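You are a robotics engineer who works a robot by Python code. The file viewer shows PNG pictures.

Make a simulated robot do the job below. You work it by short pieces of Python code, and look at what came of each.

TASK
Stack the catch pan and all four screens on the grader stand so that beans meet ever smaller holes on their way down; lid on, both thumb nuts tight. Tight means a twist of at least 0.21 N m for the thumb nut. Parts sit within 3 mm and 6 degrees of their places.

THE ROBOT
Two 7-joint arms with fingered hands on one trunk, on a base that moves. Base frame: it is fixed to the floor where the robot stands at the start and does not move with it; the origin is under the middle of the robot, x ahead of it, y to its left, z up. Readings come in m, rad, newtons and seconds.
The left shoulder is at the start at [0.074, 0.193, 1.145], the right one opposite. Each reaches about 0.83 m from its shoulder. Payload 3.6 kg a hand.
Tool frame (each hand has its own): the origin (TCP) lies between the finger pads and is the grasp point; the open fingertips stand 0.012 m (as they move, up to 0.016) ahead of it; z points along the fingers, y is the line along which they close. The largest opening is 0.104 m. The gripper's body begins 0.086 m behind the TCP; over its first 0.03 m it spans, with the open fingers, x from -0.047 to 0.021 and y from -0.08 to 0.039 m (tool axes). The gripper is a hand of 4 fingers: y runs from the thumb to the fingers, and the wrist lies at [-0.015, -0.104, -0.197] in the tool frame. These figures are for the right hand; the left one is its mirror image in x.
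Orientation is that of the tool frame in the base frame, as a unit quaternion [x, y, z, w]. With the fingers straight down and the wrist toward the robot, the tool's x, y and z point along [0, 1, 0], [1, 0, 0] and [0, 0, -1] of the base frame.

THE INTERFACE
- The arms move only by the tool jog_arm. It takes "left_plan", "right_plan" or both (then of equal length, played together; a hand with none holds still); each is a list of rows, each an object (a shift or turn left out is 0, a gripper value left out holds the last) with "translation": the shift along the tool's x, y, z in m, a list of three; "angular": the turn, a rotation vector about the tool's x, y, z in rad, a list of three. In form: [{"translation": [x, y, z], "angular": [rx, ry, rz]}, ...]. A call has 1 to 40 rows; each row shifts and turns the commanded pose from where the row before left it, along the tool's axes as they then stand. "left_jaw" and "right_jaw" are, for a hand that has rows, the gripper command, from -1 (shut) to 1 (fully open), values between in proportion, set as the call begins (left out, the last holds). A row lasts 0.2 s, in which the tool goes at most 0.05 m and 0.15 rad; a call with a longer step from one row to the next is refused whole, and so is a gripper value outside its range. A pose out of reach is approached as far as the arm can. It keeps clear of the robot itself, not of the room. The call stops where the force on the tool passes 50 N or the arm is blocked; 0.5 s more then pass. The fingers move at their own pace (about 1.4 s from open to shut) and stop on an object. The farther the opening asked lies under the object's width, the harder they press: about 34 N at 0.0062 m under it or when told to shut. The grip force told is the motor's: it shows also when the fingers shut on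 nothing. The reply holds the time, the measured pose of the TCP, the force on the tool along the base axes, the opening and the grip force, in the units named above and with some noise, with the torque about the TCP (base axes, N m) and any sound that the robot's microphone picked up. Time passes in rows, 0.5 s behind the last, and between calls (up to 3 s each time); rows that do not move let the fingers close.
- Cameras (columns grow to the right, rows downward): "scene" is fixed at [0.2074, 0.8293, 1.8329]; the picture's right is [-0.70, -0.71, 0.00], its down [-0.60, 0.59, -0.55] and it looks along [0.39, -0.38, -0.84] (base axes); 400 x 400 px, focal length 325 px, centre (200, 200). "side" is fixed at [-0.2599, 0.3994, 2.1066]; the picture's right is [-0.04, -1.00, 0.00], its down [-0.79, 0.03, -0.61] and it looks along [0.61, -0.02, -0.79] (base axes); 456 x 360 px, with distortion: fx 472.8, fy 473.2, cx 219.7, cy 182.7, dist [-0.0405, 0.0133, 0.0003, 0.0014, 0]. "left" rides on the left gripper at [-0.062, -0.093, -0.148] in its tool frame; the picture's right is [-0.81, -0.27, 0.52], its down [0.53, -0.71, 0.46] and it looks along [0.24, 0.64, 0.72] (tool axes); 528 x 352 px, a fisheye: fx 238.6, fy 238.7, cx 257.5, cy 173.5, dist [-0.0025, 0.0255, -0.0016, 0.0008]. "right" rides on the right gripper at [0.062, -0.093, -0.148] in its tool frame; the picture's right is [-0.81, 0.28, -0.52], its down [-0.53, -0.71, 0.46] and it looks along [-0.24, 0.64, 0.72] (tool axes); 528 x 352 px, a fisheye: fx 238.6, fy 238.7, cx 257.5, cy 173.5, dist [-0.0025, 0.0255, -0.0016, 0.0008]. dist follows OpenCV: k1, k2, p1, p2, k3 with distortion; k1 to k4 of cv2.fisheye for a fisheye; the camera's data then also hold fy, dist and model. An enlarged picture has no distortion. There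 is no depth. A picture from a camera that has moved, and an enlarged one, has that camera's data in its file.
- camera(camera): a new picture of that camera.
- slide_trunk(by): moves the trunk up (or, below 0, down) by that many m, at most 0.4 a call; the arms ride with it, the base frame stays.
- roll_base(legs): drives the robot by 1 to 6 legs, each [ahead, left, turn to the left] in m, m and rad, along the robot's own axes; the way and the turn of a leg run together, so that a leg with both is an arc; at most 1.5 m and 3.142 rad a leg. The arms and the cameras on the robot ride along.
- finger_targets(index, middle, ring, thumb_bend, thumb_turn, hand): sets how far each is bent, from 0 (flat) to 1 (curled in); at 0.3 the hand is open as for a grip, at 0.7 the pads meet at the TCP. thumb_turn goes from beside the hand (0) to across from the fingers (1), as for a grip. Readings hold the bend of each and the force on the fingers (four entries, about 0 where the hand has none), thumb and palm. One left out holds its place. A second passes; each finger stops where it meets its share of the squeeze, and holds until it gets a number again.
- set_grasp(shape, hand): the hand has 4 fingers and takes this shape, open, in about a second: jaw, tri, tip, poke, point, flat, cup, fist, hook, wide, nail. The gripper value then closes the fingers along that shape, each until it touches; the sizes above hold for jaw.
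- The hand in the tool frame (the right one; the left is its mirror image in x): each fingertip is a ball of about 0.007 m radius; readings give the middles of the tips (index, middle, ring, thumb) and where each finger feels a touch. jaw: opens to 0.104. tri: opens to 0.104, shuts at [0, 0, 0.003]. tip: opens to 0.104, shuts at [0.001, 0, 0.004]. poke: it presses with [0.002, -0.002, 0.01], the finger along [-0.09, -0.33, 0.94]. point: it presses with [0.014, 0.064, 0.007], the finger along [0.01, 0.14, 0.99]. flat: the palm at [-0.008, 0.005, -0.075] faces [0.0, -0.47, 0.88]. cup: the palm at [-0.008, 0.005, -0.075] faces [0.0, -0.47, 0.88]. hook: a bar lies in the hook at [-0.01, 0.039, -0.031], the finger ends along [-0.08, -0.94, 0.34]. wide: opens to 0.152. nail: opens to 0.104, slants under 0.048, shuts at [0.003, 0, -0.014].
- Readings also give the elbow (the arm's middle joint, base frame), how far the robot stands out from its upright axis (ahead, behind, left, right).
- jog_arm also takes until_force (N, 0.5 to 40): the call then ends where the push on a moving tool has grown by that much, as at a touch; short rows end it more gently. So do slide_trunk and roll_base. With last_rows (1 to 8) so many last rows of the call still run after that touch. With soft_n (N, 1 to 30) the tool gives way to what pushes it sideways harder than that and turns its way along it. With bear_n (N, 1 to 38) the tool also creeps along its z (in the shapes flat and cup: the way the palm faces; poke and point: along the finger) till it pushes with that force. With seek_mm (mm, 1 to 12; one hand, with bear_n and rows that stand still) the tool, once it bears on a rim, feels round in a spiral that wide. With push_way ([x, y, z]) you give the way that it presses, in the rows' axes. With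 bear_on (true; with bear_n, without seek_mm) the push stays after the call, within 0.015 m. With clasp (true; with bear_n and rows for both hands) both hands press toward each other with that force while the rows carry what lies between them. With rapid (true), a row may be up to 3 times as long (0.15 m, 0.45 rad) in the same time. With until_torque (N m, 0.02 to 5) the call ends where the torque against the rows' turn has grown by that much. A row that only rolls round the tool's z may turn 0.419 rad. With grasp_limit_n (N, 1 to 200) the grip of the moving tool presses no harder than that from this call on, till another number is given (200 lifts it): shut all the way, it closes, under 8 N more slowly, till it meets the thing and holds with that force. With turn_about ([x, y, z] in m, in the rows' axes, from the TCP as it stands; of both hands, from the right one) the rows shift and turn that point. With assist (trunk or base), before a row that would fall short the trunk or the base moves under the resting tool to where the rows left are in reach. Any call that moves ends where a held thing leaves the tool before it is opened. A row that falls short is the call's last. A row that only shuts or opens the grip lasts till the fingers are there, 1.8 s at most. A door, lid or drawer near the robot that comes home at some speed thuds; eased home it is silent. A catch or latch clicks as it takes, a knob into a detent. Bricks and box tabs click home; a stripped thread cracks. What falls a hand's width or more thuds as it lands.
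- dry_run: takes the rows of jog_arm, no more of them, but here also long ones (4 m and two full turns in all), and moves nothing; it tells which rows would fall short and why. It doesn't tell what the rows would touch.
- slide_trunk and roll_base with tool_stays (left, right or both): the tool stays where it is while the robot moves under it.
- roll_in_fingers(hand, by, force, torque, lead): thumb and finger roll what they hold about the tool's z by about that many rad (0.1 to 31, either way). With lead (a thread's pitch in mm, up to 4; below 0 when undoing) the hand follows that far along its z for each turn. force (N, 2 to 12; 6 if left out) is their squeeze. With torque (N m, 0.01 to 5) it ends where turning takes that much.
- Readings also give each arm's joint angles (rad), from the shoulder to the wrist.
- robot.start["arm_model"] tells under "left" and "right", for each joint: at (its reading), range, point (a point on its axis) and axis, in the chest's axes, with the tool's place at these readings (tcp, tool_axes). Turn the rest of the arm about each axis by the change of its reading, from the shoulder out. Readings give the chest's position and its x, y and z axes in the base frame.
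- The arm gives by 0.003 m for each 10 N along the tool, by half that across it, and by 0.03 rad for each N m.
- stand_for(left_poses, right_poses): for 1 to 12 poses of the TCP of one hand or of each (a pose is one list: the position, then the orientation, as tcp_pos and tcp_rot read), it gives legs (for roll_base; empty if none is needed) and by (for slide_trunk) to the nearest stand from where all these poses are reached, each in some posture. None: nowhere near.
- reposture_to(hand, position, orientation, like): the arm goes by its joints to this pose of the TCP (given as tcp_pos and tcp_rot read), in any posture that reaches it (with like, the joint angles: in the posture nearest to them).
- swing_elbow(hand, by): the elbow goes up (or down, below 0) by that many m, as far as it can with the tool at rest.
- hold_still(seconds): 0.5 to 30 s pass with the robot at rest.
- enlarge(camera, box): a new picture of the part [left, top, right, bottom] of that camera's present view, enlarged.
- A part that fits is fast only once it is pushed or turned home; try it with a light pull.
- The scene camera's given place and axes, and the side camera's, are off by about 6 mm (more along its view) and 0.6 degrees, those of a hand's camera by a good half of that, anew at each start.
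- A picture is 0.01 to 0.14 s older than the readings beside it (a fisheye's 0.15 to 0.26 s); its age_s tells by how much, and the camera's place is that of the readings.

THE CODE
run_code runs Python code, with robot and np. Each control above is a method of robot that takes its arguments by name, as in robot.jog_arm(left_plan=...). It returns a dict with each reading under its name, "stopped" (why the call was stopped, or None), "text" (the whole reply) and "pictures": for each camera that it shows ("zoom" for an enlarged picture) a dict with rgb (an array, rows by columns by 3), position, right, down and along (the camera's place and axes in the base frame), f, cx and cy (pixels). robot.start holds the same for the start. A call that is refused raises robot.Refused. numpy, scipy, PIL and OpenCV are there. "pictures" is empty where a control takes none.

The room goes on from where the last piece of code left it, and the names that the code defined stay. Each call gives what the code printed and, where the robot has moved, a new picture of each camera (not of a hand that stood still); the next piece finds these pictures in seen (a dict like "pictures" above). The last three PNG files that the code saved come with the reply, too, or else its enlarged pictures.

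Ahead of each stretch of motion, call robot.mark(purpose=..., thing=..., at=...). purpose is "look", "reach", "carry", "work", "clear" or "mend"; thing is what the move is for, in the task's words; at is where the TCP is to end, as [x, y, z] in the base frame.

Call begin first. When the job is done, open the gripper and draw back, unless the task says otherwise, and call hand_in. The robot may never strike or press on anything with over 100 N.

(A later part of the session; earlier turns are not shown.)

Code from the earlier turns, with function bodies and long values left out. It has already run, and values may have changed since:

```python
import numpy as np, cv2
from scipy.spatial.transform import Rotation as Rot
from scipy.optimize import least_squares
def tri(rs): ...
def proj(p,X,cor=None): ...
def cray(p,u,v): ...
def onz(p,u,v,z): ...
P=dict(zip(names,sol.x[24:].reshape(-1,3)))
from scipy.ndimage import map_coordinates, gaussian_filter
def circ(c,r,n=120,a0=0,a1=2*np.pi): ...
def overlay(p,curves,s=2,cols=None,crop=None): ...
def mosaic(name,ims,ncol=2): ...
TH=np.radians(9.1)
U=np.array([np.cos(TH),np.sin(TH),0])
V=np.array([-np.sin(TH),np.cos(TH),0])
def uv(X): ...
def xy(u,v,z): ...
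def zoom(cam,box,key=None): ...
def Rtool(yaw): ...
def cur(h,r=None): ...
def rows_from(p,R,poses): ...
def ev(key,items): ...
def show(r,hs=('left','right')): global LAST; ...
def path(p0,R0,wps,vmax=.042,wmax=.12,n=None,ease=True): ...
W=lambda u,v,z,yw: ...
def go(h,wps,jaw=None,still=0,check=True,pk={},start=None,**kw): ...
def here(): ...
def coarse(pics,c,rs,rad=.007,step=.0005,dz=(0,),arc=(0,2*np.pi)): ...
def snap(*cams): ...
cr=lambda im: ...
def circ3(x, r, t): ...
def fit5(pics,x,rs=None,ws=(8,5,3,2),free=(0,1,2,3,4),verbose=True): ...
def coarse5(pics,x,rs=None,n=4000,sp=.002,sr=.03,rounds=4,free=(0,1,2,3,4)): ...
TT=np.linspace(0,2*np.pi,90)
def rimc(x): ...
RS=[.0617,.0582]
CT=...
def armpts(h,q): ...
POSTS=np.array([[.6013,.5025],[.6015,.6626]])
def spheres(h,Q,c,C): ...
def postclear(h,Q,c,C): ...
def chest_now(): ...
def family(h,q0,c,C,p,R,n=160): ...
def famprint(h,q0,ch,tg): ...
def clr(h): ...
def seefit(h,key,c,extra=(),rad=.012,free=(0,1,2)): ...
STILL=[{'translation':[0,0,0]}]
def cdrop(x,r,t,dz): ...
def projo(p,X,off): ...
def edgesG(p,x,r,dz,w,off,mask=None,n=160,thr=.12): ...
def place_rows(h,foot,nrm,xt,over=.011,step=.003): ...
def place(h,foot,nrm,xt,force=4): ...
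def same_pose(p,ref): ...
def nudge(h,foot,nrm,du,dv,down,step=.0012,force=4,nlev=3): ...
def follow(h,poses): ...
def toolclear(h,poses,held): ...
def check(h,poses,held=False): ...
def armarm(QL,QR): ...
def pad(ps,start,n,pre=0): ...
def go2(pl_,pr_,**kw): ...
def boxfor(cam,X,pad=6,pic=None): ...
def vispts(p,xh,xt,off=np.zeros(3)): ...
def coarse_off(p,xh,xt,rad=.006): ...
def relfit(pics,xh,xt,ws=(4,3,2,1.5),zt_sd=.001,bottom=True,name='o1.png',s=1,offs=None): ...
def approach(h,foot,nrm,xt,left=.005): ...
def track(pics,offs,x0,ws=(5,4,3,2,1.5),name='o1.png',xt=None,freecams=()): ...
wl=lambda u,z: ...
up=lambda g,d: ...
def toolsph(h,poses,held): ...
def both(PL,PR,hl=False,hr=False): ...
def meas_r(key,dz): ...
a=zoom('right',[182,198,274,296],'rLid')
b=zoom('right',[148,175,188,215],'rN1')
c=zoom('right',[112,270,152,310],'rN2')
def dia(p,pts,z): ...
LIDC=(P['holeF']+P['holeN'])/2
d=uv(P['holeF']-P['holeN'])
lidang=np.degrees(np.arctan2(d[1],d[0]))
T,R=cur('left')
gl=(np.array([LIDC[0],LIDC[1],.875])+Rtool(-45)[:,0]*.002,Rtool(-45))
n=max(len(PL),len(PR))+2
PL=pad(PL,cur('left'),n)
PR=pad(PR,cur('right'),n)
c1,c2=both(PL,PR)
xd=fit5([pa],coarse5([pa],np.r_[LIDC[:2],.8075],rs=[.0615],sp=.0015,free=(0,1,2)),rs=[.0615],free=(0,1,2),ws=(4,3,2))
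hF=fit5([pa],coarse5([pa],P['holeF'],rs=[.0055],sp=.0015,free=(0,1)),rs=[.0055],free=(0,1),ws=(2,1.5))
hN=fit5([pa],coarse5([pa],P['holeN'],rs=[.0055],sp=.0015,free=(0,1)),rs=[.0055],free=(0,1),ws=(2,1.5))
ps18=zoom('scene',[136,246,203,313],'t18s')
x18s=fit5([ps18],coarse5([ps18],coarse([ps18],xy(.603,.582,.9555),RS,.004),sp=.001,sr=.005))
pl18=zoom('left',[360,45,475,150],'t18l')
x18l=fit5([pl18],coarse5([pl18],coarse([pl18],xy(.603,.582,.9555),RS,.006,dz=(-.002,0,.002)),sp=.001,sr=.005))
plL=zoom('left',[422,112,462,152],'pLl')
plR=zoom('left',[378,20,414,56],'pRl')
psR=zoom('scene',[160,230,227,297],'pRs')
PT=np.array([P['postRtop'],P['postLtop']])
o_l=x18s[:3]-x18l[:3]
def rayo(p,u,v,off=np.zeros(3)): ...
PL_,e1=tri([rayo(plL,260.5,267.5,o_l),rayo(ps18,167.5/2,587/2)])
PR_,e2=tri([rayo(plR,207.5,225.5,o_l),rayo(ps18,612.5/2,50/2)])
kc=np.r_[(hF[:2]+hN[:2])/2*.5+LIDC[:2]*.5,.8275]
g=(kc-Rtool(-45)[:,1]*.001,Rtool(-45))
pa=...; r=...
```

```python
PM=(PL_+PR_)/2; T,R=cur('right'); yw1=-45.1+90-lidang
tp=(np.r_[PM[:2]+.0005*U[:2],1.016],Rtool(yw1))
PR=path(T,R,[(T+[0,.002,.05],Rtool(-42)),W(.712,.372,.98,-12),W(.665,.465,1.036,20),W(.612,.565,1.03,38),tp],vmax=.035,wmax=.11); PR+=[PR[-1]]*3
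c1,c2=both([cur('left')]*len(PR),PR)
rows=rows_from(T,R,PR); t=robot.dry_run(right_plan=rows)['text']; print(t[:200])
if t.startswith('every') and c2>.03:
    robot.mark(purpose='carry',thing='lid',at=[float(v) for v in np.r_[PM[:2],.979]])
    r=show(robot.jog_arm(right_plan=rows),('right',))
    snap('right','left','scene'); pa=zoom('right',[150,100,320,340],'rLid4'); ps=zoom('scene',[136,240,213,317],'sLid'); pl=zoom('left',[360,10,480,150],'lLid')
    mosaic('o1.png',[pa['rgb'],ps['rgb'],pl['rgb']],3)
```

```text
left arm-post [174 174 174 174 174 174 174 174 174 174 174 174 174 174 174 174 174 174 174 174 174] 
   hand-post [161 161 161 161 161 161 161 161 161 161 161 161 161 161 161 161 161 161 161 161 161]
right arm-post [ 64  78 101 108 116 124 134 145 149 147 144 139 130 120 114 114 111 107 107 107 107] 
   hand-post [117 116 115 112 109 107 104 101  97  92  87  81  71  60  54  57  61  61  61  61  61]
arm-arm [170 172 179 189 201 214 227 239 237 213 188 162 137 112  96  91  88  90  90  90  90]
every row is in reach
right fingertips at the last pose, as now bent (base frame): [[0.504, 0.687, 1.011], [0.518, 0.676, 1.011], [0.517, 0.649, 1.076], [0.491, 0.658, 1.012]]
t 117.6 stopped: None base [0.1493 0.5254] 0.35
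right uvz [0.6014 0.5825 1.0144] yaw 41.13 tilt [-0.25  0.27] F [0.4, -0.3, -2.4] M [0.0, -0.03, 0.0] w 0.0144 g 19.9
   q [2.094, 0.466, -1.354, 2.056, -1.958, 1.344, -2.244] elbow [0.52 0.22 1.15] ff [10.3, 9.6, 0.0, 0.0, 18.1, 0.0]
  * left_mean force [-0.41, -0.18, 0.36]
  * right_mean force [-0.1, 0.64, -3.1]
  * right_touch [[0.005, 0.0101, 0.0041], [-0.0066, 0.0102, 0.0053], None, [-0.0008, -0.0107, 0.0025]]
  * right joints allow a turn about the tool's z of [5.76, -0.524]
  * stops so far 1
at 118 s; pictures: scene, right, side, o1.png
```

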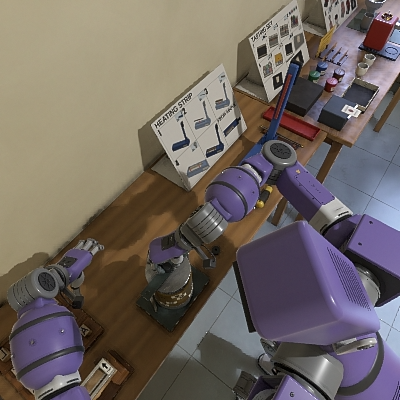

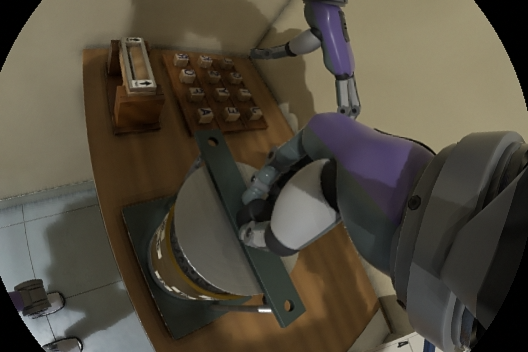

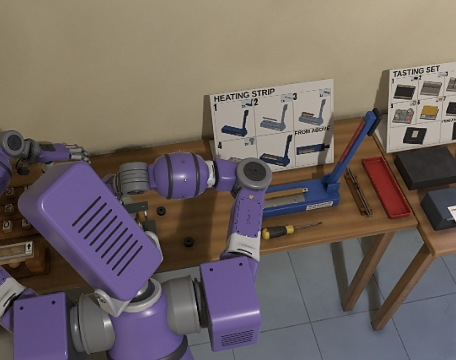

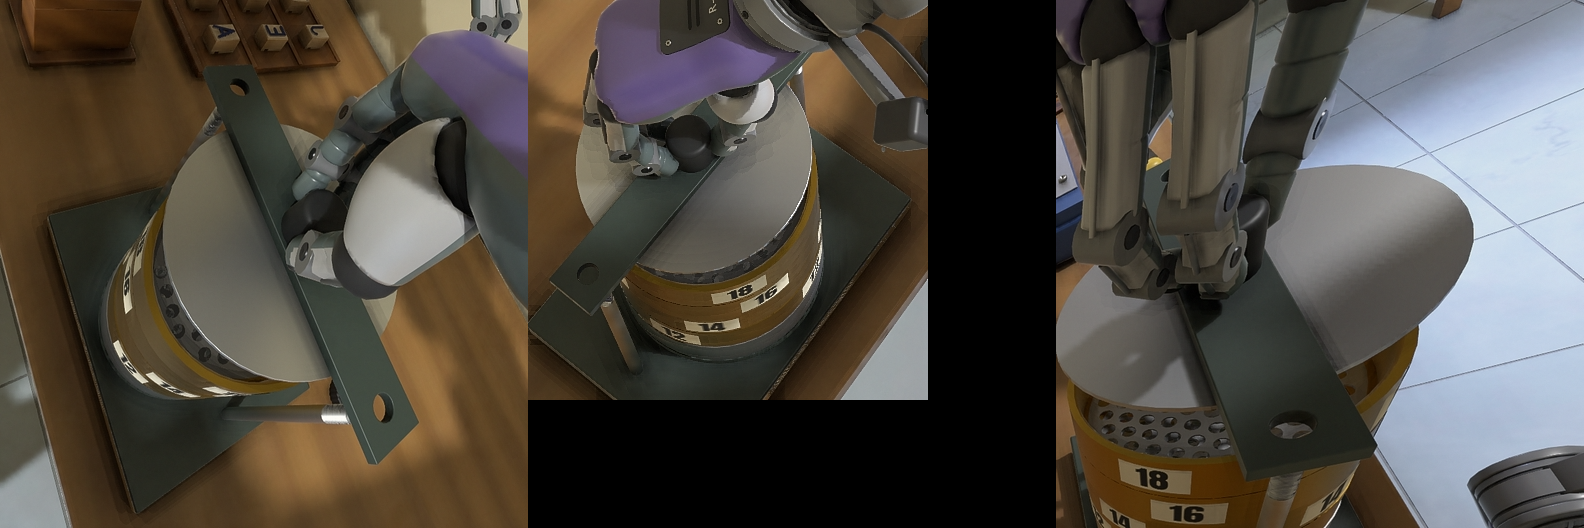

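```python
def lidmodel(L=.094,Wb=.0137,dz=.006,rh=.0055,half=.080):
    Pm=[];Tg=[];Wt=[]
    t=np.linspace(0,2*np.pi,40,endpoint=False)
    for s in (1,-1): Pm.append(np.c_[rh*np.cos(t),s*half+rh*np.sin(t),0*t]); Tg.append(np.c_[-np.sin(t),np.cos(t),0*t])
    t=np.linspace(0,2*np.pi,120,endpoint=False); t=t[abs(.0615*np.cos(t))>.018]
    Pm.append(np.c_[.0615*np.cos(t),.0615*np.sin(t),0*t-dz]); Tg.append(np.c_[-np.sin(t),np.cos(t),0*t])
    y=np.r_[np.linspace(-.09,-.02,20),np.linspace(.02,.09,20)]; x=np.linspace(-.011,.011,10)
    for s in (1,-1):
        Pm.append(np.c_[0*y+s*Wb,y,0*y]); Tg.append(np.tile([0,1.,0],(len(y),1))); Pm.append(np.c_[x,0*x+s*L,0*x]); Tg.append(np.tile([1.,0,0],(len(x),1)))
    return np.vstack(Pm),np.vstack(Tg)
RT_=Rot.from_euler('z',TH).as_matrix()
def lidR(x): return RT_@Rot.from_rotvec(x[3:6]).as_matrix()
def lidpts(x,Pm): return x[:3]+Pm@lidR(x).T
def edgeM(p,X,Xt,w,thr=.15):
    q=proj(p,X); tg=proj(p,Xt)-q; nr=np.c_[tg[:,1],-tg[:,0]]; nr/=np.linalg.norm(nr,axis=1)[:,None]
    if '_g' not in p: p['_g']=gaussian_filter(np.sqrt(p['rgb'].astype(float)),(.8,.8,0))
    s=np.arange(-w-.5,w+.51,.25); H,Wd=p['rgb'].shape[:2]; pts=q[:,None]+s[None,:,None]*nr[:,None]
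    v=np.array([map_coordinates(p['_g'][...,k],[pts[...,1]-.5,pts[...,0]-.5],order=1) for k in range(3)])
    g=np.linalg.norm(v[...,4:]-v[...,:-4],axis=0); j=g.argmax(1)
    ok=(j>0)&(j<g.shape[1]-1)&(g.max(1)>thr)&(pts.min((1,2))>2)&(pts[...,0].max(1)<Wd-2)&(pts[...,1].max(1)<H-2)
    return np.where(ok)[0],pts[np.arange(len(q)),j+2][ok],nr[ok]
LP=np.array([.094,.0137,.006,.0055,.080])
def fitlid(pics,offs,x0,freecams=(),ws=(5,4,3,2,1.5),shape=False,name='o1.png',s=1):
    global LP
    y=np.r_[x0,np.concatenate(offs),LP]; y0=y.copy(); n=len(pics)
    sd=np.r_[np.repeat([.003 if i in freecams else .00005 for i in range(n)],3),np.full(5,.001 if shape else .00001)]
    for w in ws:
        Pm,Tg=lidmodel(*y[-5:]); E=[edgeM(p,lidpts(y,Pm)-y[6+3*i:9+3*i],lidpts(y,Pm+1e-4*Tg)-y[6+3*i:9+3*i],w) for i,p in enumerate(pics)]
        def raw(y):
            X=lidpts(y,lidmodel(*y[-5:])[0]); return [((proj(p,X[e[0]]-y[6+3*i:9+3*i])-e[1])*e[2]).sum(1) for i,(p,e) in enumerate(zip(pics,E))]
        def rr(y):
            a=np.concatenate(raw(y))/.6; return np.r_[.5*np.sign(a)*np.sqrt(np.log1p(a**2)),(y[6:]-y0[6:])/sd]
        y=least_squares(rr,y,x_scale=.01).x
    if shape: LP=y[-5:]; print('shape',LP)
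    hs=lidpts(y,np.array([[0,LP[4],-.003],[0,-LP[4],-.003]]))
    print('lid',uv(y[:3]),'rot(u,v,z deg)',np.round(np.degrees(y[3:6]),2),'offs',np.round(y[6:-5]*1000,1),[(len(a),round(float(np.mean(abs(a)<.8)),2)) for a in raw(y)])
    print('  postL-hole',np.round(uv(PL_-hs[0])*1000,2),'postR-hole',np.round(uv(PR_-hs[1])*1000,2))
    if name: mosaic(name,[overlay(p,[lidpts(y,lidmodel(*LP)[0])-y[6+3*i:9+3*i]],s=s) for i,p in enumerate(pics)],min(3,n))
    return y[:6],y[6:-5].reshape(-1,3)
# start values from picked holes
hL,e=tri([rayo(pl,1292-1056,424,o_l),rayo(ps,588-528,272)]); print(uv(hL),e)
z=hL[2]; a_=onz(pa,240,87,z); b_=onz(pa,383,408,z); print(uv(a_),uv(b_),np.linalg.norm(a_-b_))
d=uv(a_-b_); off_r=hL-a_; x0=np.r_[(a_+b_)/2+off_r,0,0,-np.arctan2(d[0],d[1])]
xl,offs=fitlid([pa,ps,pl],[off_r,np.zeros(3),o_l],x0,freecams=(0,),ws=(8,6,5,4,3,2,1.5),shape=True)
```

```text
[0.6053 0.664  0.999 ] [np.float64(0.5), np.float64(0.5)]
[0.6054 0.6626 0.999 ] [0.6035 0.5022 0.999 ] 0.16041760782729753
shape [0.0939 0.0139 0.0058 0.0054 0.0801]
lid [0.6033 0.5846 1.0005] rot(u,v,z deg) [-1.09  1.02 -1.2 ] offs [-0.8  1.4  0.9  0.   0.   0.  -0.1  2.6 -0.9] [(235, 0.92), (189, 0.72), (195, 0.87)]
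  postL-hole [ -3.38  -2.05 -16.42] postR-hole [ -0.17  -2.17 -19.33]
at 118 s; pictures: o1.png
```

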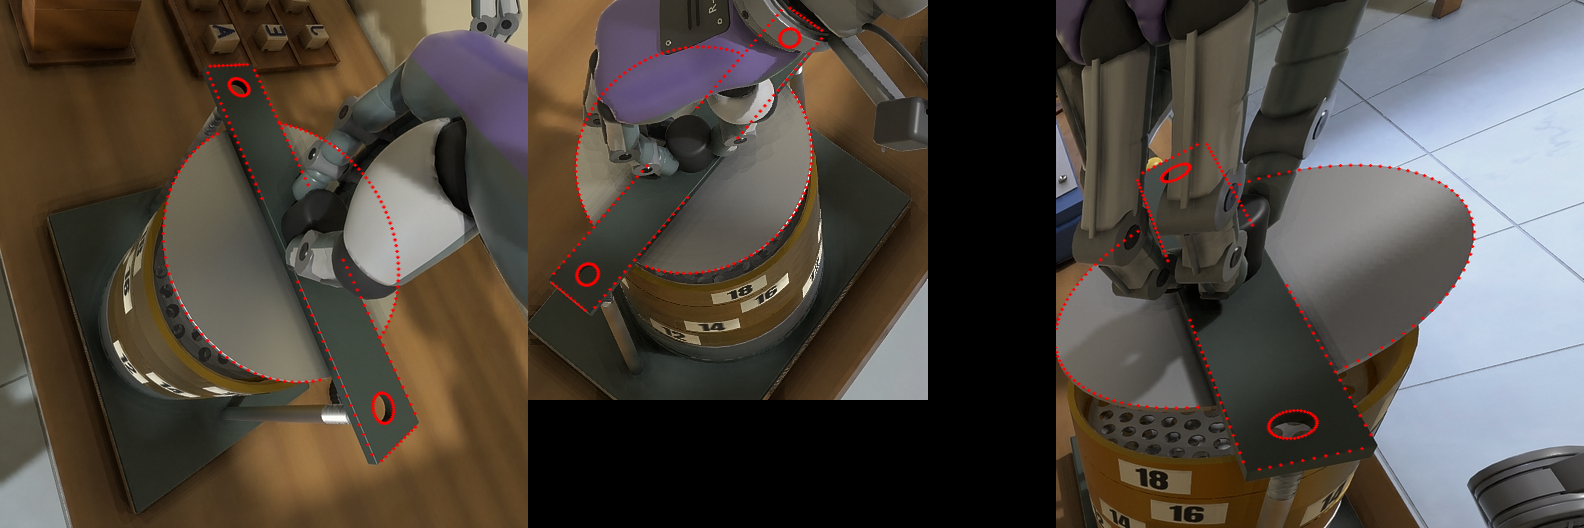

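```python
def lid_rows(xl,zt,fs,du=.0005,dv=-.0002):
    T,R=cur('right'); Rt=RT_@Rot.from_euler('z',-.0012).as_matrix(); rv=Rot.from_matrix(Rt@lidR(xl).T).as_rotvec()
    d=np.r_[PM[:2],zt]+du*U+dv*V-xl[:3]; poses=[]
    for f,g in fs:
        Rf=Rot.from_rotvec(rv*f).as_matrix(); poses.append((xl[:3]+Rf@(T-xl[:3])+d*[f,f,g],Rf@R))
    return rows_from(T,R,poses)
def meas_lid(z):
    global offs
    pa=zoom('right',[150,100,320,340]); ps=zoom('scene',[136,240,213,317]); pl=same_pose(zoom('left',[360,10,480,150]),pl18)
    x0=np.r_[PM[:2],z,0,0,0]
    x1,_=fitlid([ps,pl],[np.zeros(3),o_l],x0,ws=(9,7,5,4,3),name=None)
    x2,_=fitlid([pa],[np.zeros(3)],x1,ws=(9,7,5,4,3),name=None)
    x,offs=fitlid([pa,ps,pl],[x1[:3]-x2[:3],np.zeros(3),o_l],x1,freecams=(0,),ws=(4,3,2,1.5)); return x
r=show(robot.jog_arm(right_plan=lid_rows(xl,.9896,[(.45,.25),(.85,.6),(1,.88),(1,1),(1,1),(1,1)])),('right',))
xl=meas_lid(.9896)
```

```text
t 118.9 stopped: None base [0.1493 0.5254] 0.35
right uvz [0.6015 0.5812 1.0034] yaw 41.89 tilt [1.33 1.23] F [-0.4, 0.0, -2.8] M [0.02, -0.03, -0.01] w 0.0144 g 19.9
   q [2.065, 0.492, -1.367, 2.094, -2.014, 1.311, -2.239] elbow [0.51 0.21 1.14] ff [10.4, 9.5, 0.0, 0.1, 18.1, 0.0]
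  * left_mean force [0.2, -0.01, -0.14]
  * right_mean force [-0.11, 0.13, -2.51]
  * right_touch [[0.0061, 0.0101, 0.0036], [-0.0072, 0.0098, 0.0041], None, [0.0, -0.0114, 0.0029]]
  * right joints allow a turn about the tool's z of [5.76, -0.524]
  * stops so far 1
lid [0.6024 0.5829 0.99  ] rot(u,v,z deg) [-0.15 -0.46 -0.45] offs [ 0.   0.  -0.  -0.1  2.6 -0.9] [(200, 0.59), (202, 0.73)]
  postL-hole [-1.54 -0.48 -7.27] postR-hole [-0.39 -0.54 -7.54]
lid [0.604  0.5804 0.9881] rot(u,v,z deg) [ 0.18 -0.6  -0.3 ] offs [0. 0. 0.] [(244, 0.89)]
  postL-hole [-2.92  2.01 -5.85] postR-hole [-2.22  1.95 -5.2 ]
lid [0.6025 0.583  0.9901] rot(u,v,z deg) [-0.1  -0.42 -0.47] offs [-1.8  2.1  1.8  0.   0.  -0.  -0.1  2.5 -0.9] [(235, 0.94), (181, 0.8), (203, 0.81)]
  postL-hole [-1.6  -0.52 -7.39] postR-hole [-0.41 -0.57 -7.5 ]
at 119 s; pictures: scene, right, side, o1.png
```

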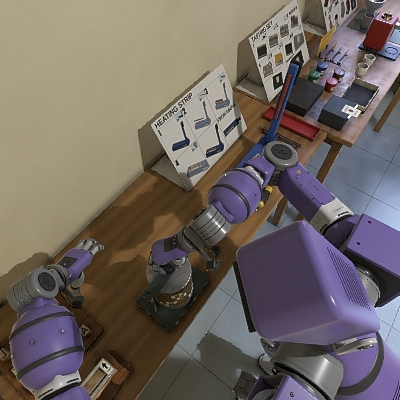

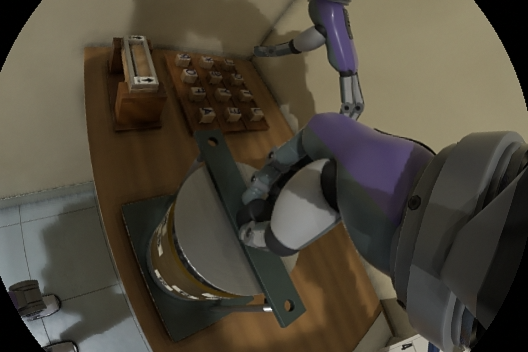

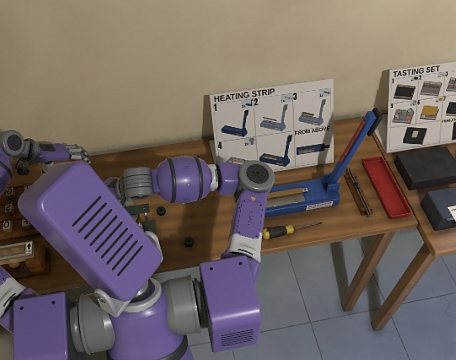

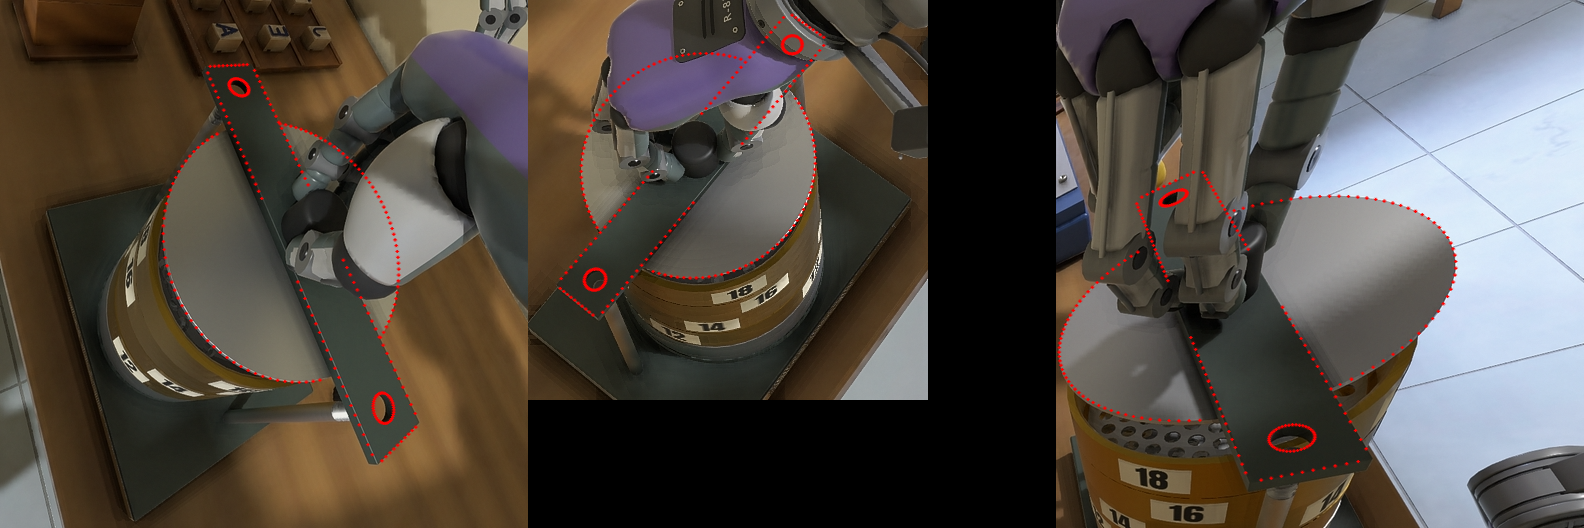

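```python
n=12; fs=[(min(1,k/1.5),(k-.6)/(n-.6)) for k in range(1,n+1)]
z0=cur('right')[0][2]
r=show(robot.jog_arm(right_plan=lid_rows(xl,.959,fs),until_force=5),('right',)); dz=z0-cur('right')[0][2]; print('down',dz)
xl=meas_lid(xl[2]-dz)
```

```text
t 122.0 stopped: stopped in row 12 (right hand): the force on the tool changed by as much as was asked; the commanded pose now lies on the row's line, as far along as the tool got base [0.1493 0.5254] 0.35
right uvz [0.6011 0.5796 0.9778] yaw 42.61 tilt [0.56 1.52] F [-0.2, 1.0, -2.0] M [0.01, -0.01, -0.04] w 0.0153 g 20.6
   q [2.025, 0.508, -1.41, 2.103, -2.059, 1.264, -2.241] elbow [0.51 0.21 1.13] ff [10.3, 10.5, 0.1, 0.0, 18.2, 0.0]
  * right_touch [[0.0052, 0.0102, 0.004], [-0.0065, 0.0096, 0.0043], None, [-0.0013, -0.0107, 0.0041]]
  * right joints allow a turn about the tool's z of [5.934, -0.524]
  * stops so far 1
  * stopped in row 12 (right hand) the force on the tool changed by as much as was asked; the commanded pose now lies on the row's line, as far along as the tool got
down 0.025600000000000067
lid [0.6012 0.5815 0.9647] rot(u,v,z deg) [-0.17 -0.31  0.77] offs [ 0.  -0.   0.  -0.1  2.6 -0.9] [(191, 0.51), (226, 0.6)]
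  postL-hole [ 1.45  0.96 18.09] postR-hole [-0.82  0.89 17.75]
lid [0.6011 0.5793 0.9635] rot(u,v,z deg) [ 0.37 -0.28  0.93] offs [0. 0. 0.] [(215, 0.74)]
  postL-hole [ 1.75  3.12 18.49] postR-hole [-0.97  3.04 19.66]
lid [0.6011 0.5815 0.9647] rot(u,v,z deg) [ 0.02 -0.29  0.7 ] offs [-0.3  2.   1.2  0.   0.   0.  -0.1  2.6 -0.9] [(211, 0.88), (170, 0.85), (178, 0.85)]
  postL-hole [ 1.37  0.91 17.83] postR-hole [-0.71  0.85 18.03]
at 122 s; pictures: scene, right, side, o1.png
```

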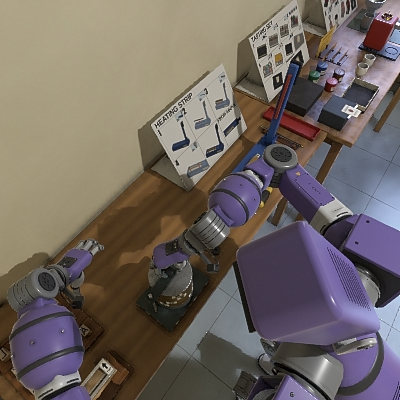

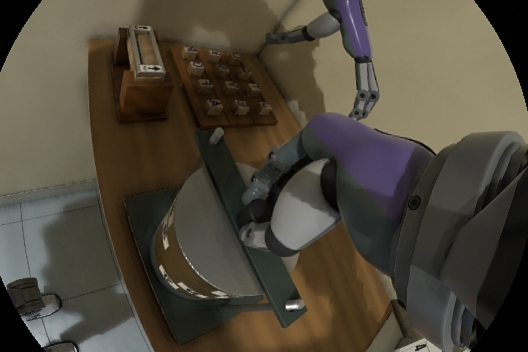

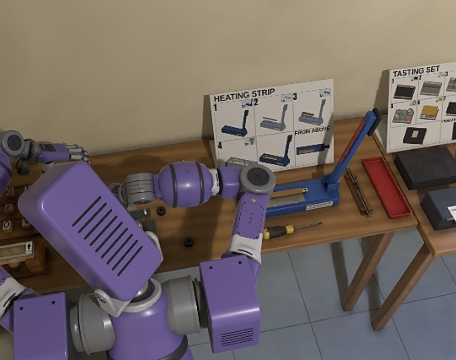

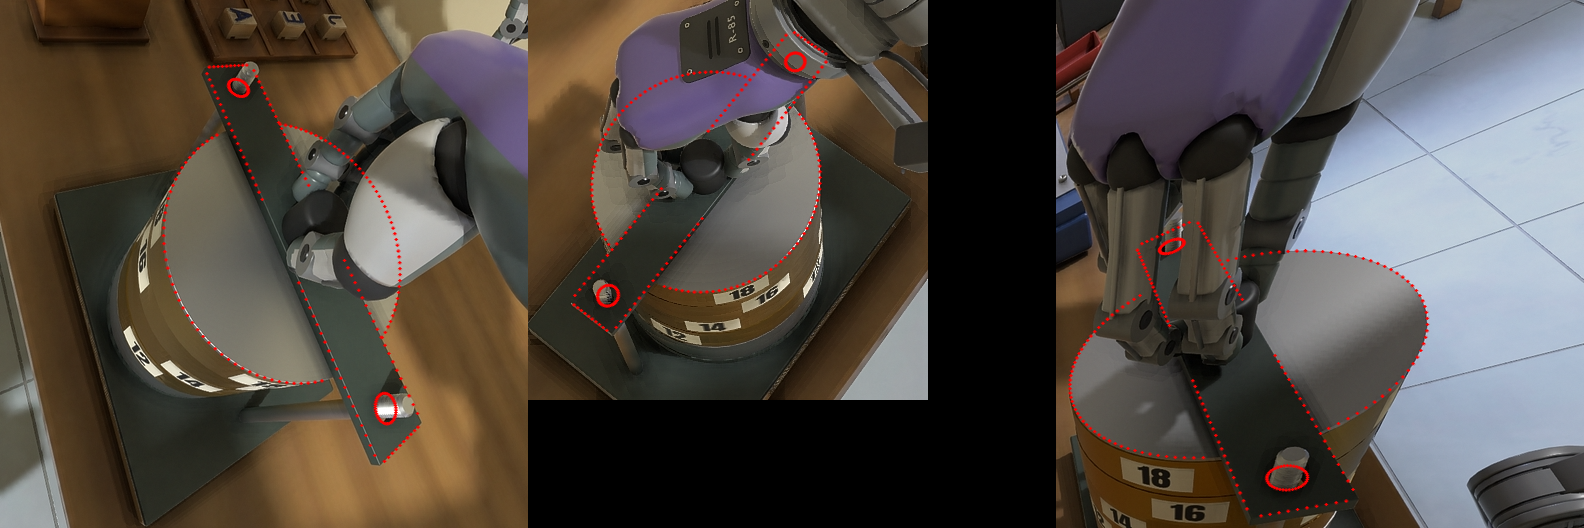

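```python
robot.mark(purpose='work',thing='lid',at=[float(v) for v in cur('right')[0]])
r=show(robot.jog_arm(right_plan=STILL*4,bear_n=6),('right',))
xl=meas_lid(xl[2]-.0005)
a=zoom('left',[365,95,425,150]); b=zoom('right',[150,200,250,305]); c=zoom('left',[420,85,475,145])
mosaic('o2.png',[a['rgb'],b['rgb'],c['rgb']],3)
```

```text
t 122.9 stopped: None base [0.1493 0.5254] 0.35
right uvz [0.6013 0.5797 0.9776] yaw 42.71 tilt [0.61 1.62] F [-0.6, -0.9, 4.2] M [0.01, -0.02, -0.04] w 0.0149 g 20.5
   q [2.023, 0.508, -1.41, 2.105, -2.065, 1.262, -2.241] elbow [0.51 0.21 1.13] ff [10.0, 10.8, 0.0, 0.1, 19.4, 0.0]
  * left_mean force [-0.03, -0.1, -0.06]
  * right_mean force [-0.47, -0.47, 2.11]
  * right_touch [[0.0064, 0.0101, 0.0037], [-0.0073, 0.0103, 0.0055], None, [-0.0008, -0.0103, 0.0028]]
  * right joints allow a turn about the tool's z of [5.934, -0.524]
  * stops so far 1
lid [0.6014 0.5815 0.9641] rot(u,v,z deg) [-0.25 -0.13  0.83] offs [ 0.   0.   0.  -0.1  2.6 -0.9] [(190, 0.55), (223, 0.6)]
  postL-hole [ 1.31  0.97 18.78] postR-hole [-1.13  0.9  18.24]
lid [0.6019 0.5791 0.964 ] rot(u,v,z deg) [ 0.15 -0.16  1.01] offs [0. 0. 0.] [(221, 0.74)]
  postL-hole [ 1.1   3.4  18.35] postR-hole [-1.84  3.32 18.92]
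lid [0.6014 0.5815 0.9642] rot(u,v,z deg) [-0.15 -0.14  0.8 ] offs [-0.7  2.2  0.1  0.   0.   0.  -0.1  2.6 -0.9] [(205, 0.89), (159, 0.9), (179, 0.83)]
  postL-hole [ 1.25  0.98 18.6 ] postR-hole [-1.11  0.91 18.33]
at 123 s; pictures: scene, side, o1.png, o2.png
```

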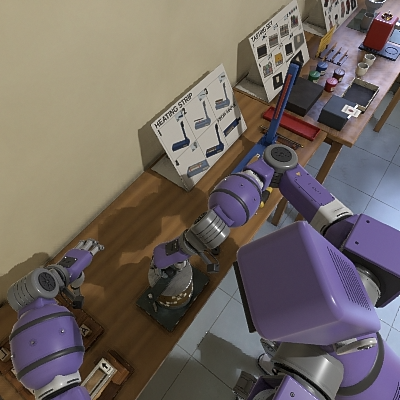

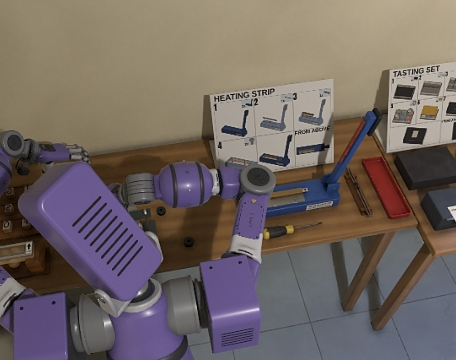

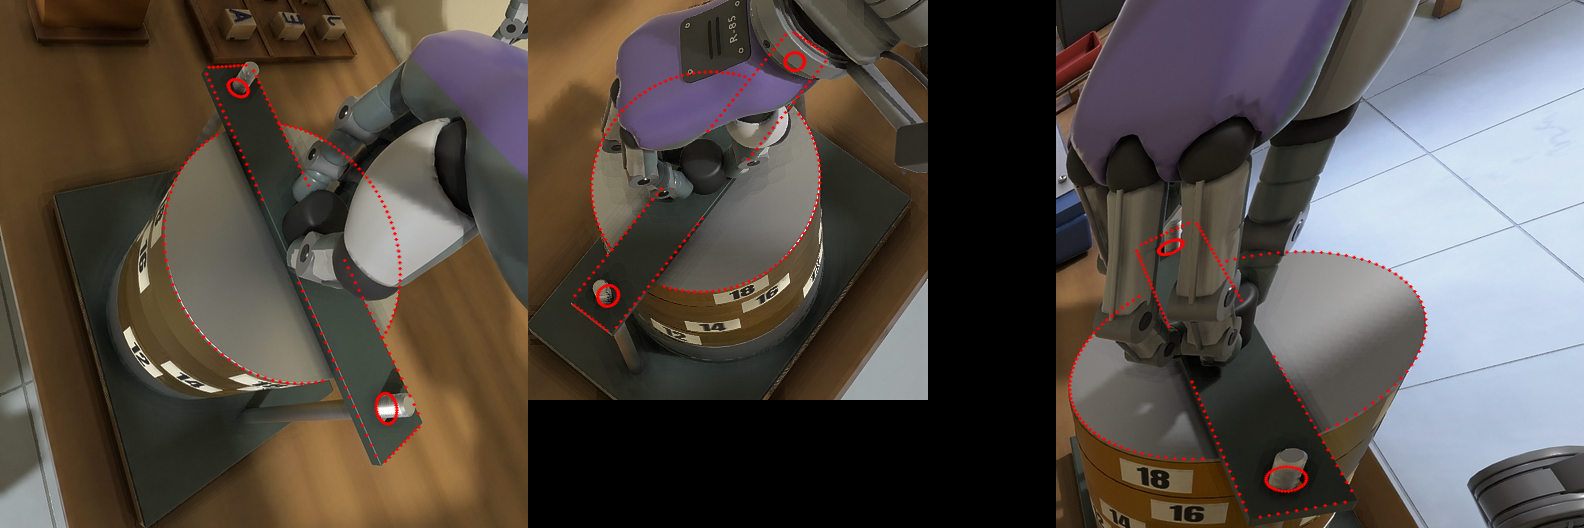

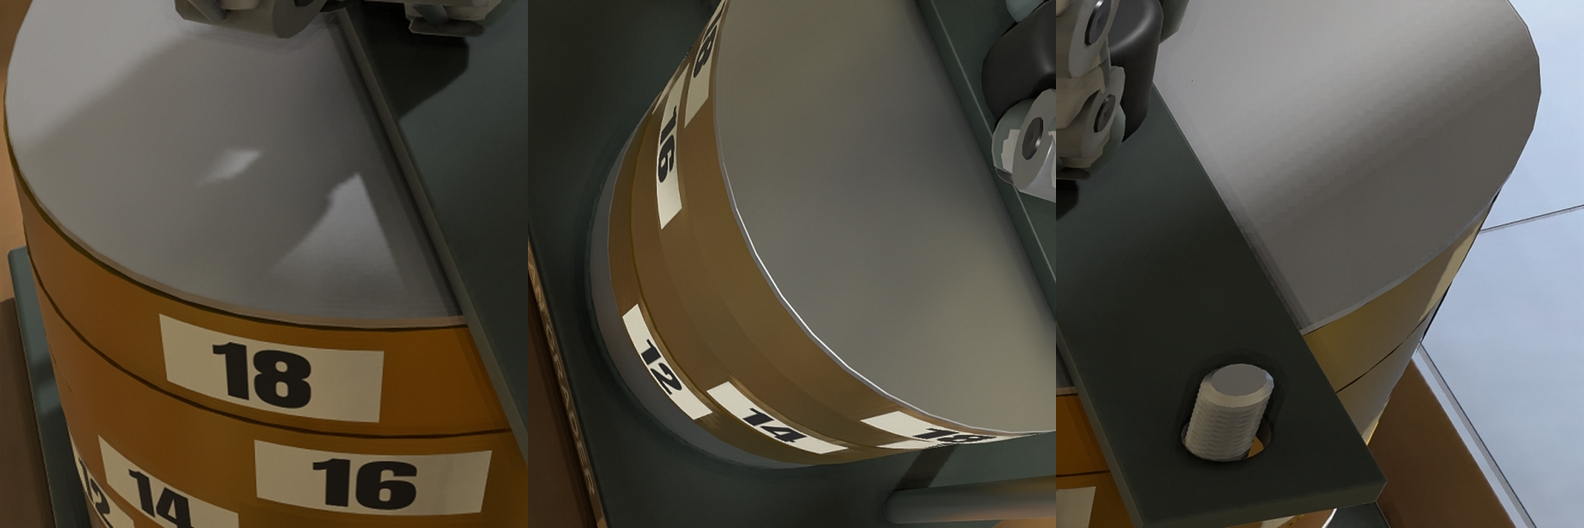

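```python
robot.mark(purpose='clear',thing='lid',at=[float(v) for v in cur('right')[0]+[0,0,.05]])
r=show(robot.jog_arm(right_plan=STILL,right_jaw=-.1),('right',))
def stackdist(S):
    d=np.hypot(S[...,0]-.602,S[...,1]-.582); z=S[...,2]
    a=np.hypot(np.maximum(0,d-.0625),np.maximum(0,z-.959)); k=np.hypot(np.maximum(0,d-.012),np.maximum(0,z-.985))
    b=np.sqrt(np.maximum(0,abs(S[...,0]-.6015)-.016)**2+np.maximum(0,abs(S[...,1]-.582)-.096)**2+np.maximum(0,np.maximum(z-.980,.957-z))**2)
    p=np.min([np.hypot(np.maximum(0,np.hypot(S[...,0]-q[0],S[...,1]-q[1])-.004),np.maximum(0,z-.98)) for q in POSTS],0)
    return np.min([a,k,b,p],0)
def stackclear(h,Q):
    S,R_=spheres(h,Q,*chest_now()); return (stackdist(S)-R_).min(1)
Bh=here(); ch=chest_now()
for nm,u,v,z,yws in [('nut1',.7082,.458,.813,(35,45,55,65)),('nut2',.574,.3875,.813,(0,15,30,45)),('postL',.6016,.6626,.978,(0,15,30,45)),('postR',.6014,.5023,.978,(0,15,30,45))]:
    Q,m,pts=ev('R+',[(Bh,u,v,z,y) for y in yws])
    for y,q,mm,c in zip(yws,Q,m,stackclear('right',Q)): print(nm,y,np.round(q,2),'margin %.2f clear %d'%(mm,c*1000))
```

```text
t 124.9 stopped: None base [0.1493 0.5254] 0.35
right uvz [0.6012 0.5796 0.978 ] yaw 42.83 tilt [0.6  1.37] F [-0.2, -0.3, -0.1] M [0.0, -0.03, 0.04] w 0.0466 g 0.1
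   q [2.025, 0.508, -1.41, 2.103, -2.059, 1.262, -2.243] elbow [0.51 0.21 1.13] ff [0.1, 0.1, 0.0, 0.0, 0.0, 0.0]
  * left_mean force [0.19, -0.13, -0.01]
  * right_mean force [0.2, -0.23, -0.07]
  * right joints allow a turn about the tool's z of [5.934, -0.524]
  * stops so far 1
nut1 35 [ 1.93  0.7  -1.79  1.75 -2.19  0.74 -2.41] margin 0.59 clear 8
nut1 45 [ 2.08  0.67 -1.99  1.7  -1.95  0.54 -2.66] margin 0.34 clear 29
nut1 55 [ 2.09  0.66 -2.01  1.63 -1.62  0.49 -3.  ] margin -0.17 clear 43
nut1 65 [ 1.79  0.68 -1.55  1.53 -1.57  0.78 -3.  ] margin -0.87 clear 40
nut2 0 [ 1.8   0.96 -1.81  2.37 -2.7   1.36 -1.51] margin 0.14 clear 87
nut2 15 [ 1.54  1.06 -1.51  2.36 -2.66  1.19 -1.93] margin 0.15 clear 90
nut2 30 [ 1.54  1.12 -1.48  2.31 -2.51  0.97 -2.27] margin 0.20 clear 92
nut2 45 [ 1.85  1.14 -1.8   2.24 -2.29  0.71 -2.56] margin 0.27 clear 93
postL 0 [ 2.39 -0.   -1.73  1.82 -1.95  1.52 -1.28] margin 0.40 clear 61
postL 15 [ 2.32  0.09 -1.68  1.88 -2.03  1.42 -1.53] margin 0.49 clear 60
postL 30 [ 2.24  0.18 -1.62  1.91 -2.06  1.3  -1.82] margin 0.58 clear 60
postL 45 [ 2.19  0.24 -1.57  1.9  -2.    1.17 -2.15] margin 0.61 clear 60
postR 0 [ 2.36  0.53 -1.73  2.25 -2.04  1.51 -1.38] margin 0.26 clear 61
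postR 15 [ 2.25  0.64 -1.62  2.27 -2.09  1.41 -1.7 ] margin 0.24 clear 61
postR 30 [ 2.16  0.72 -1.53  2.26 -2.04  1.28 -2.05] margin 0.26 clear 61
postR 45 [ 2.14  0.78 -1.51  2.21 -1.91  1.12 -2.4 ] margin 0.31 clear 61
at 125 s; pictures: scene, right, side
```

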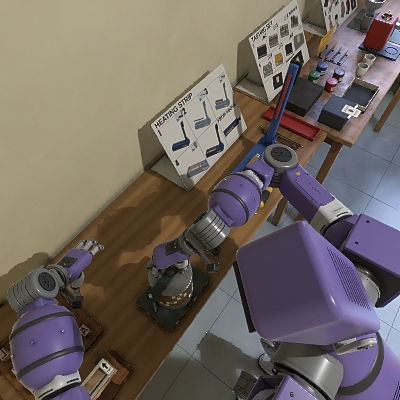

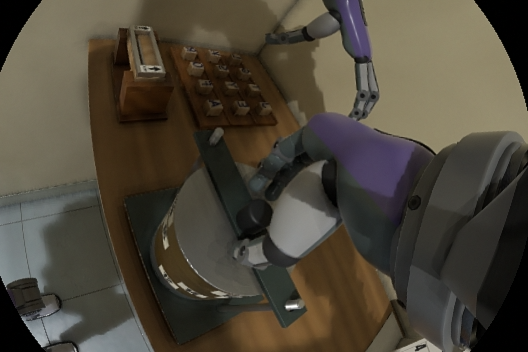

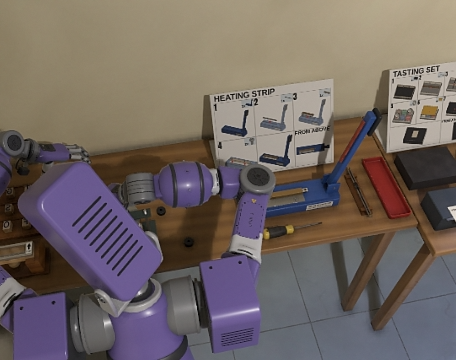

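```python
def checkS(h,poses):
    Qs=follow(h,poses); a=stackclear(h,Qs); print('arm-stack',np.round(a*1000).astype(int)); return a.min()
N1=xy(.7082,.458,.8134); N2=xy(.5742,.3877,.8134)
T,R=cur('right')
PR=path(T,R,[(T+[0,0,.04],Rtool(43)),W(.67,.505,1.015,44),W(.705,.462,.95,45),(np.r_[N1[:2],.86],Rtool(45))]); PR+=[PR[-1]]
cm=checkS('right',PR); rows=rows_from(T,R,PR)
t=robot.dry_run(right_plan=rows+[{'translation':[0,0,.046]}])['text']; print(t[:250])
if t.startswith('every') and cm>.02:
    robot.mark(purpose='reach',thing='thumb nut',at=[float(v) for v in N1])
    r=show(robot.jog_arm(right_plan=rows),('right',))
    r=show(robot.set_grasp(shape='tip',hand='right'),('right',)); print(r['right_fingertips'],stackclear('right',np.array(r['right_joint angles'])))
    snap('right'); pn=zoom('right',boxfor('right',circ(N1,.03)),'n1')
    xn=fit5([pn],coarse5([pn],N1,rs=[.004],sp=.0025,free=(0,1)),rs=[.004],free=(0,1),ws=(4,3,2))
    mosaic('o1.png',[overlay(pn,[circ3(xn,.004,TT[::3]),circ3(xn,.015,TT)],s=1)],1)
```

```text
arm-stack [ 69  96  99 102 103  91  76  63  51  42  42]
every row is in reach
right fingertips at the last pose, as now bent (base frame): [[0.636, 0.592, 0.807], [0.65, 0.582, 0.807], [0.641, 0.543, 0.867], [0.607, 0.538, 0.808]]
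t 127.3 stopped: None base [0.1493 0.5254] 0.35
right uvz [0.7072 0.4572 0.8577] yaw 44.28 tilt [-0.36  0.06] F [-0.2, -0.3, -0.1] M [0.02, 0.01, 0.01] w 0.047 g 0.1
   q [1.775, 0.731, -1.438, 1.735, -1.977, 0.906, -2.857] elbow [0.47 0.15 1.07] ff [0.0, 0.0, 0.0, 0.0, 0.0, 0.0]
  * right joints allow a turn about the tool's z of [3.316, 0.0]
  * stops so far 1
t 128.2 stopped: None base [0.1493 0.5254] 0.35
right uvz [0.7071 0.4573 0.8578] yaw 44.90 tilt [-0.1   0.05] F [0.0, 0.1, 0.7] M [0.0, 0.01, -0.02] w 0.0969 g 0.0
   q [1.775, 0.731, -1.438, 1.733, -1.97, 0.904, -2.871] elbow [0.47 0.15 1.07] ff [0.0, 0.0, 0.0, 0.1, 0.0, 0.0]
  * stops so far 1
[[-0.0001, 0.0581, 0.0018], [-0.0083, -0.0027, -0.0442], [-0.025, -0.0068, -0.0554], [-0.0004, -0.0593, 0.0021]] [0.0414]
fit uvz [0.7092 0.4581 0.8134] normal(u,v deg) [0. 0.] n 60 inl 0.83
at 129 s; pictures: scene, right, side, o1.png
```

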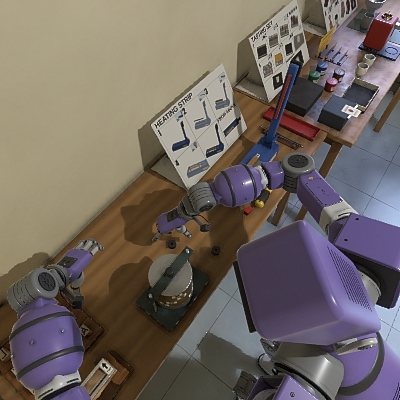

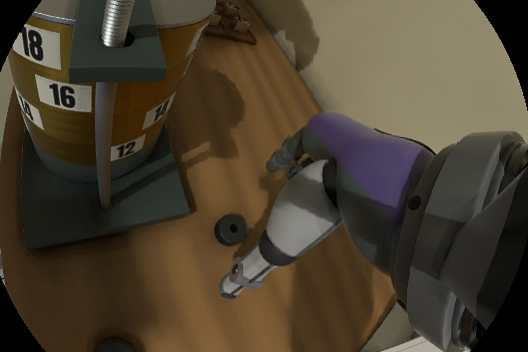

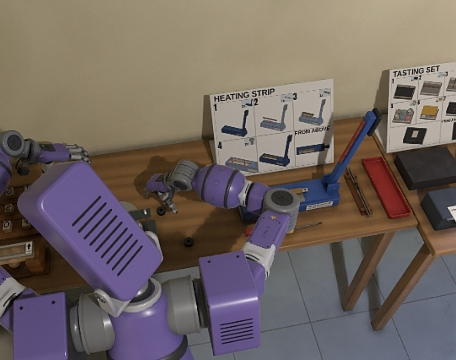

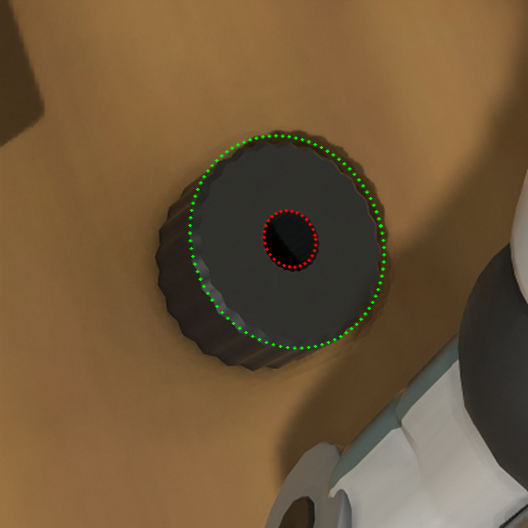

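```python
CP={'right':np.array([.0623,-.0922,-.1482]),'left':np.array([-.063,-.093,-.147])}
def toolpic(p,h='right'):
    # the same picture, posed from the present tool reading with the mean mount
    T,R=cur(h); q=dict(p); Rc=R@CT[h]; q['position']=T+R@CP[h]; q['right'],q['down'],q['along']=Rc.T; q.pop('_R',None); return q
def nutfit(p,c,free=(0,1),sp=.0025,sr=.03):
    x=coarse5([p],c,rs=[.004,.0148],sp=sp,sr=sr,free=free); return x
g=(np.r_[(xn[:2]+N1[:2])/2,.8128],Rtool(44))
r=go('right',[g],jaw=-.08,pk=dict(vmax=.012),still=2); print(r['right_fingertips'])
snap('right'); T,R=cur('right'); pn=toolpic(zoom('right',boxfor('right',circ(N1,.036)),'n1b'))
xn=fit5([pn],coarse5([pn],N1,rs=[.004],sp=.0025,free=(0,1)),rs=[.004],free=(0,1),ws=(4,3,2)); print('nut in tool',R.T@(xn[:3]-T))
tips=T+np.array(r['right_fingertips'])@R.T
mosaic('o1.png',[overlay(pn,[circ3(xn,.004,TT[::3]),circ3(xn,.015,TT),tips,cdrop(xn,.015,TT,.012)],s=2)],1)
```

```text
t 130.6 stopped: None base [0.1493 0.5254] 0.35
right uvz [0.7076 0.4586 0.8125] yaw 44.07 tilt [0. 0.] F [-0.3, 0.6, -0.1] M [-0.01, 0.04, -0.01] w 0.0455 g 0.1
   q [1.695, 0.705, -1.466, 1.682, -2.061, 0.827, -2.85] elbow [0.46 0.16 1.05] ff [0.0, 0.1, 0.1, 0.0, 0.1, 0.1]
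  * left_mean force [0.28, 0.12, -0.01]
  * right_mean force [-0.04, 0.02, 0.04]
  * right joints allow a turn about the tool's z of [3.142, 0.0]
  * stops so far 1
[[0.0003, 0.0322, 0.0035], [-0.0091, -0.0036, -0.0469], [-0.025, -0.0068, -0.0554], [-0.0004, -0.0322, 0.0026]]
fit uvz [0.7081 0.4575 0.8134] normal(u,v deg) [0. 0.] n 70 inl 0.77
nut in tool [-0.0011 -0.0004 -0.0009]
at 131 s; pictures: scene, right, side, o1.png
```

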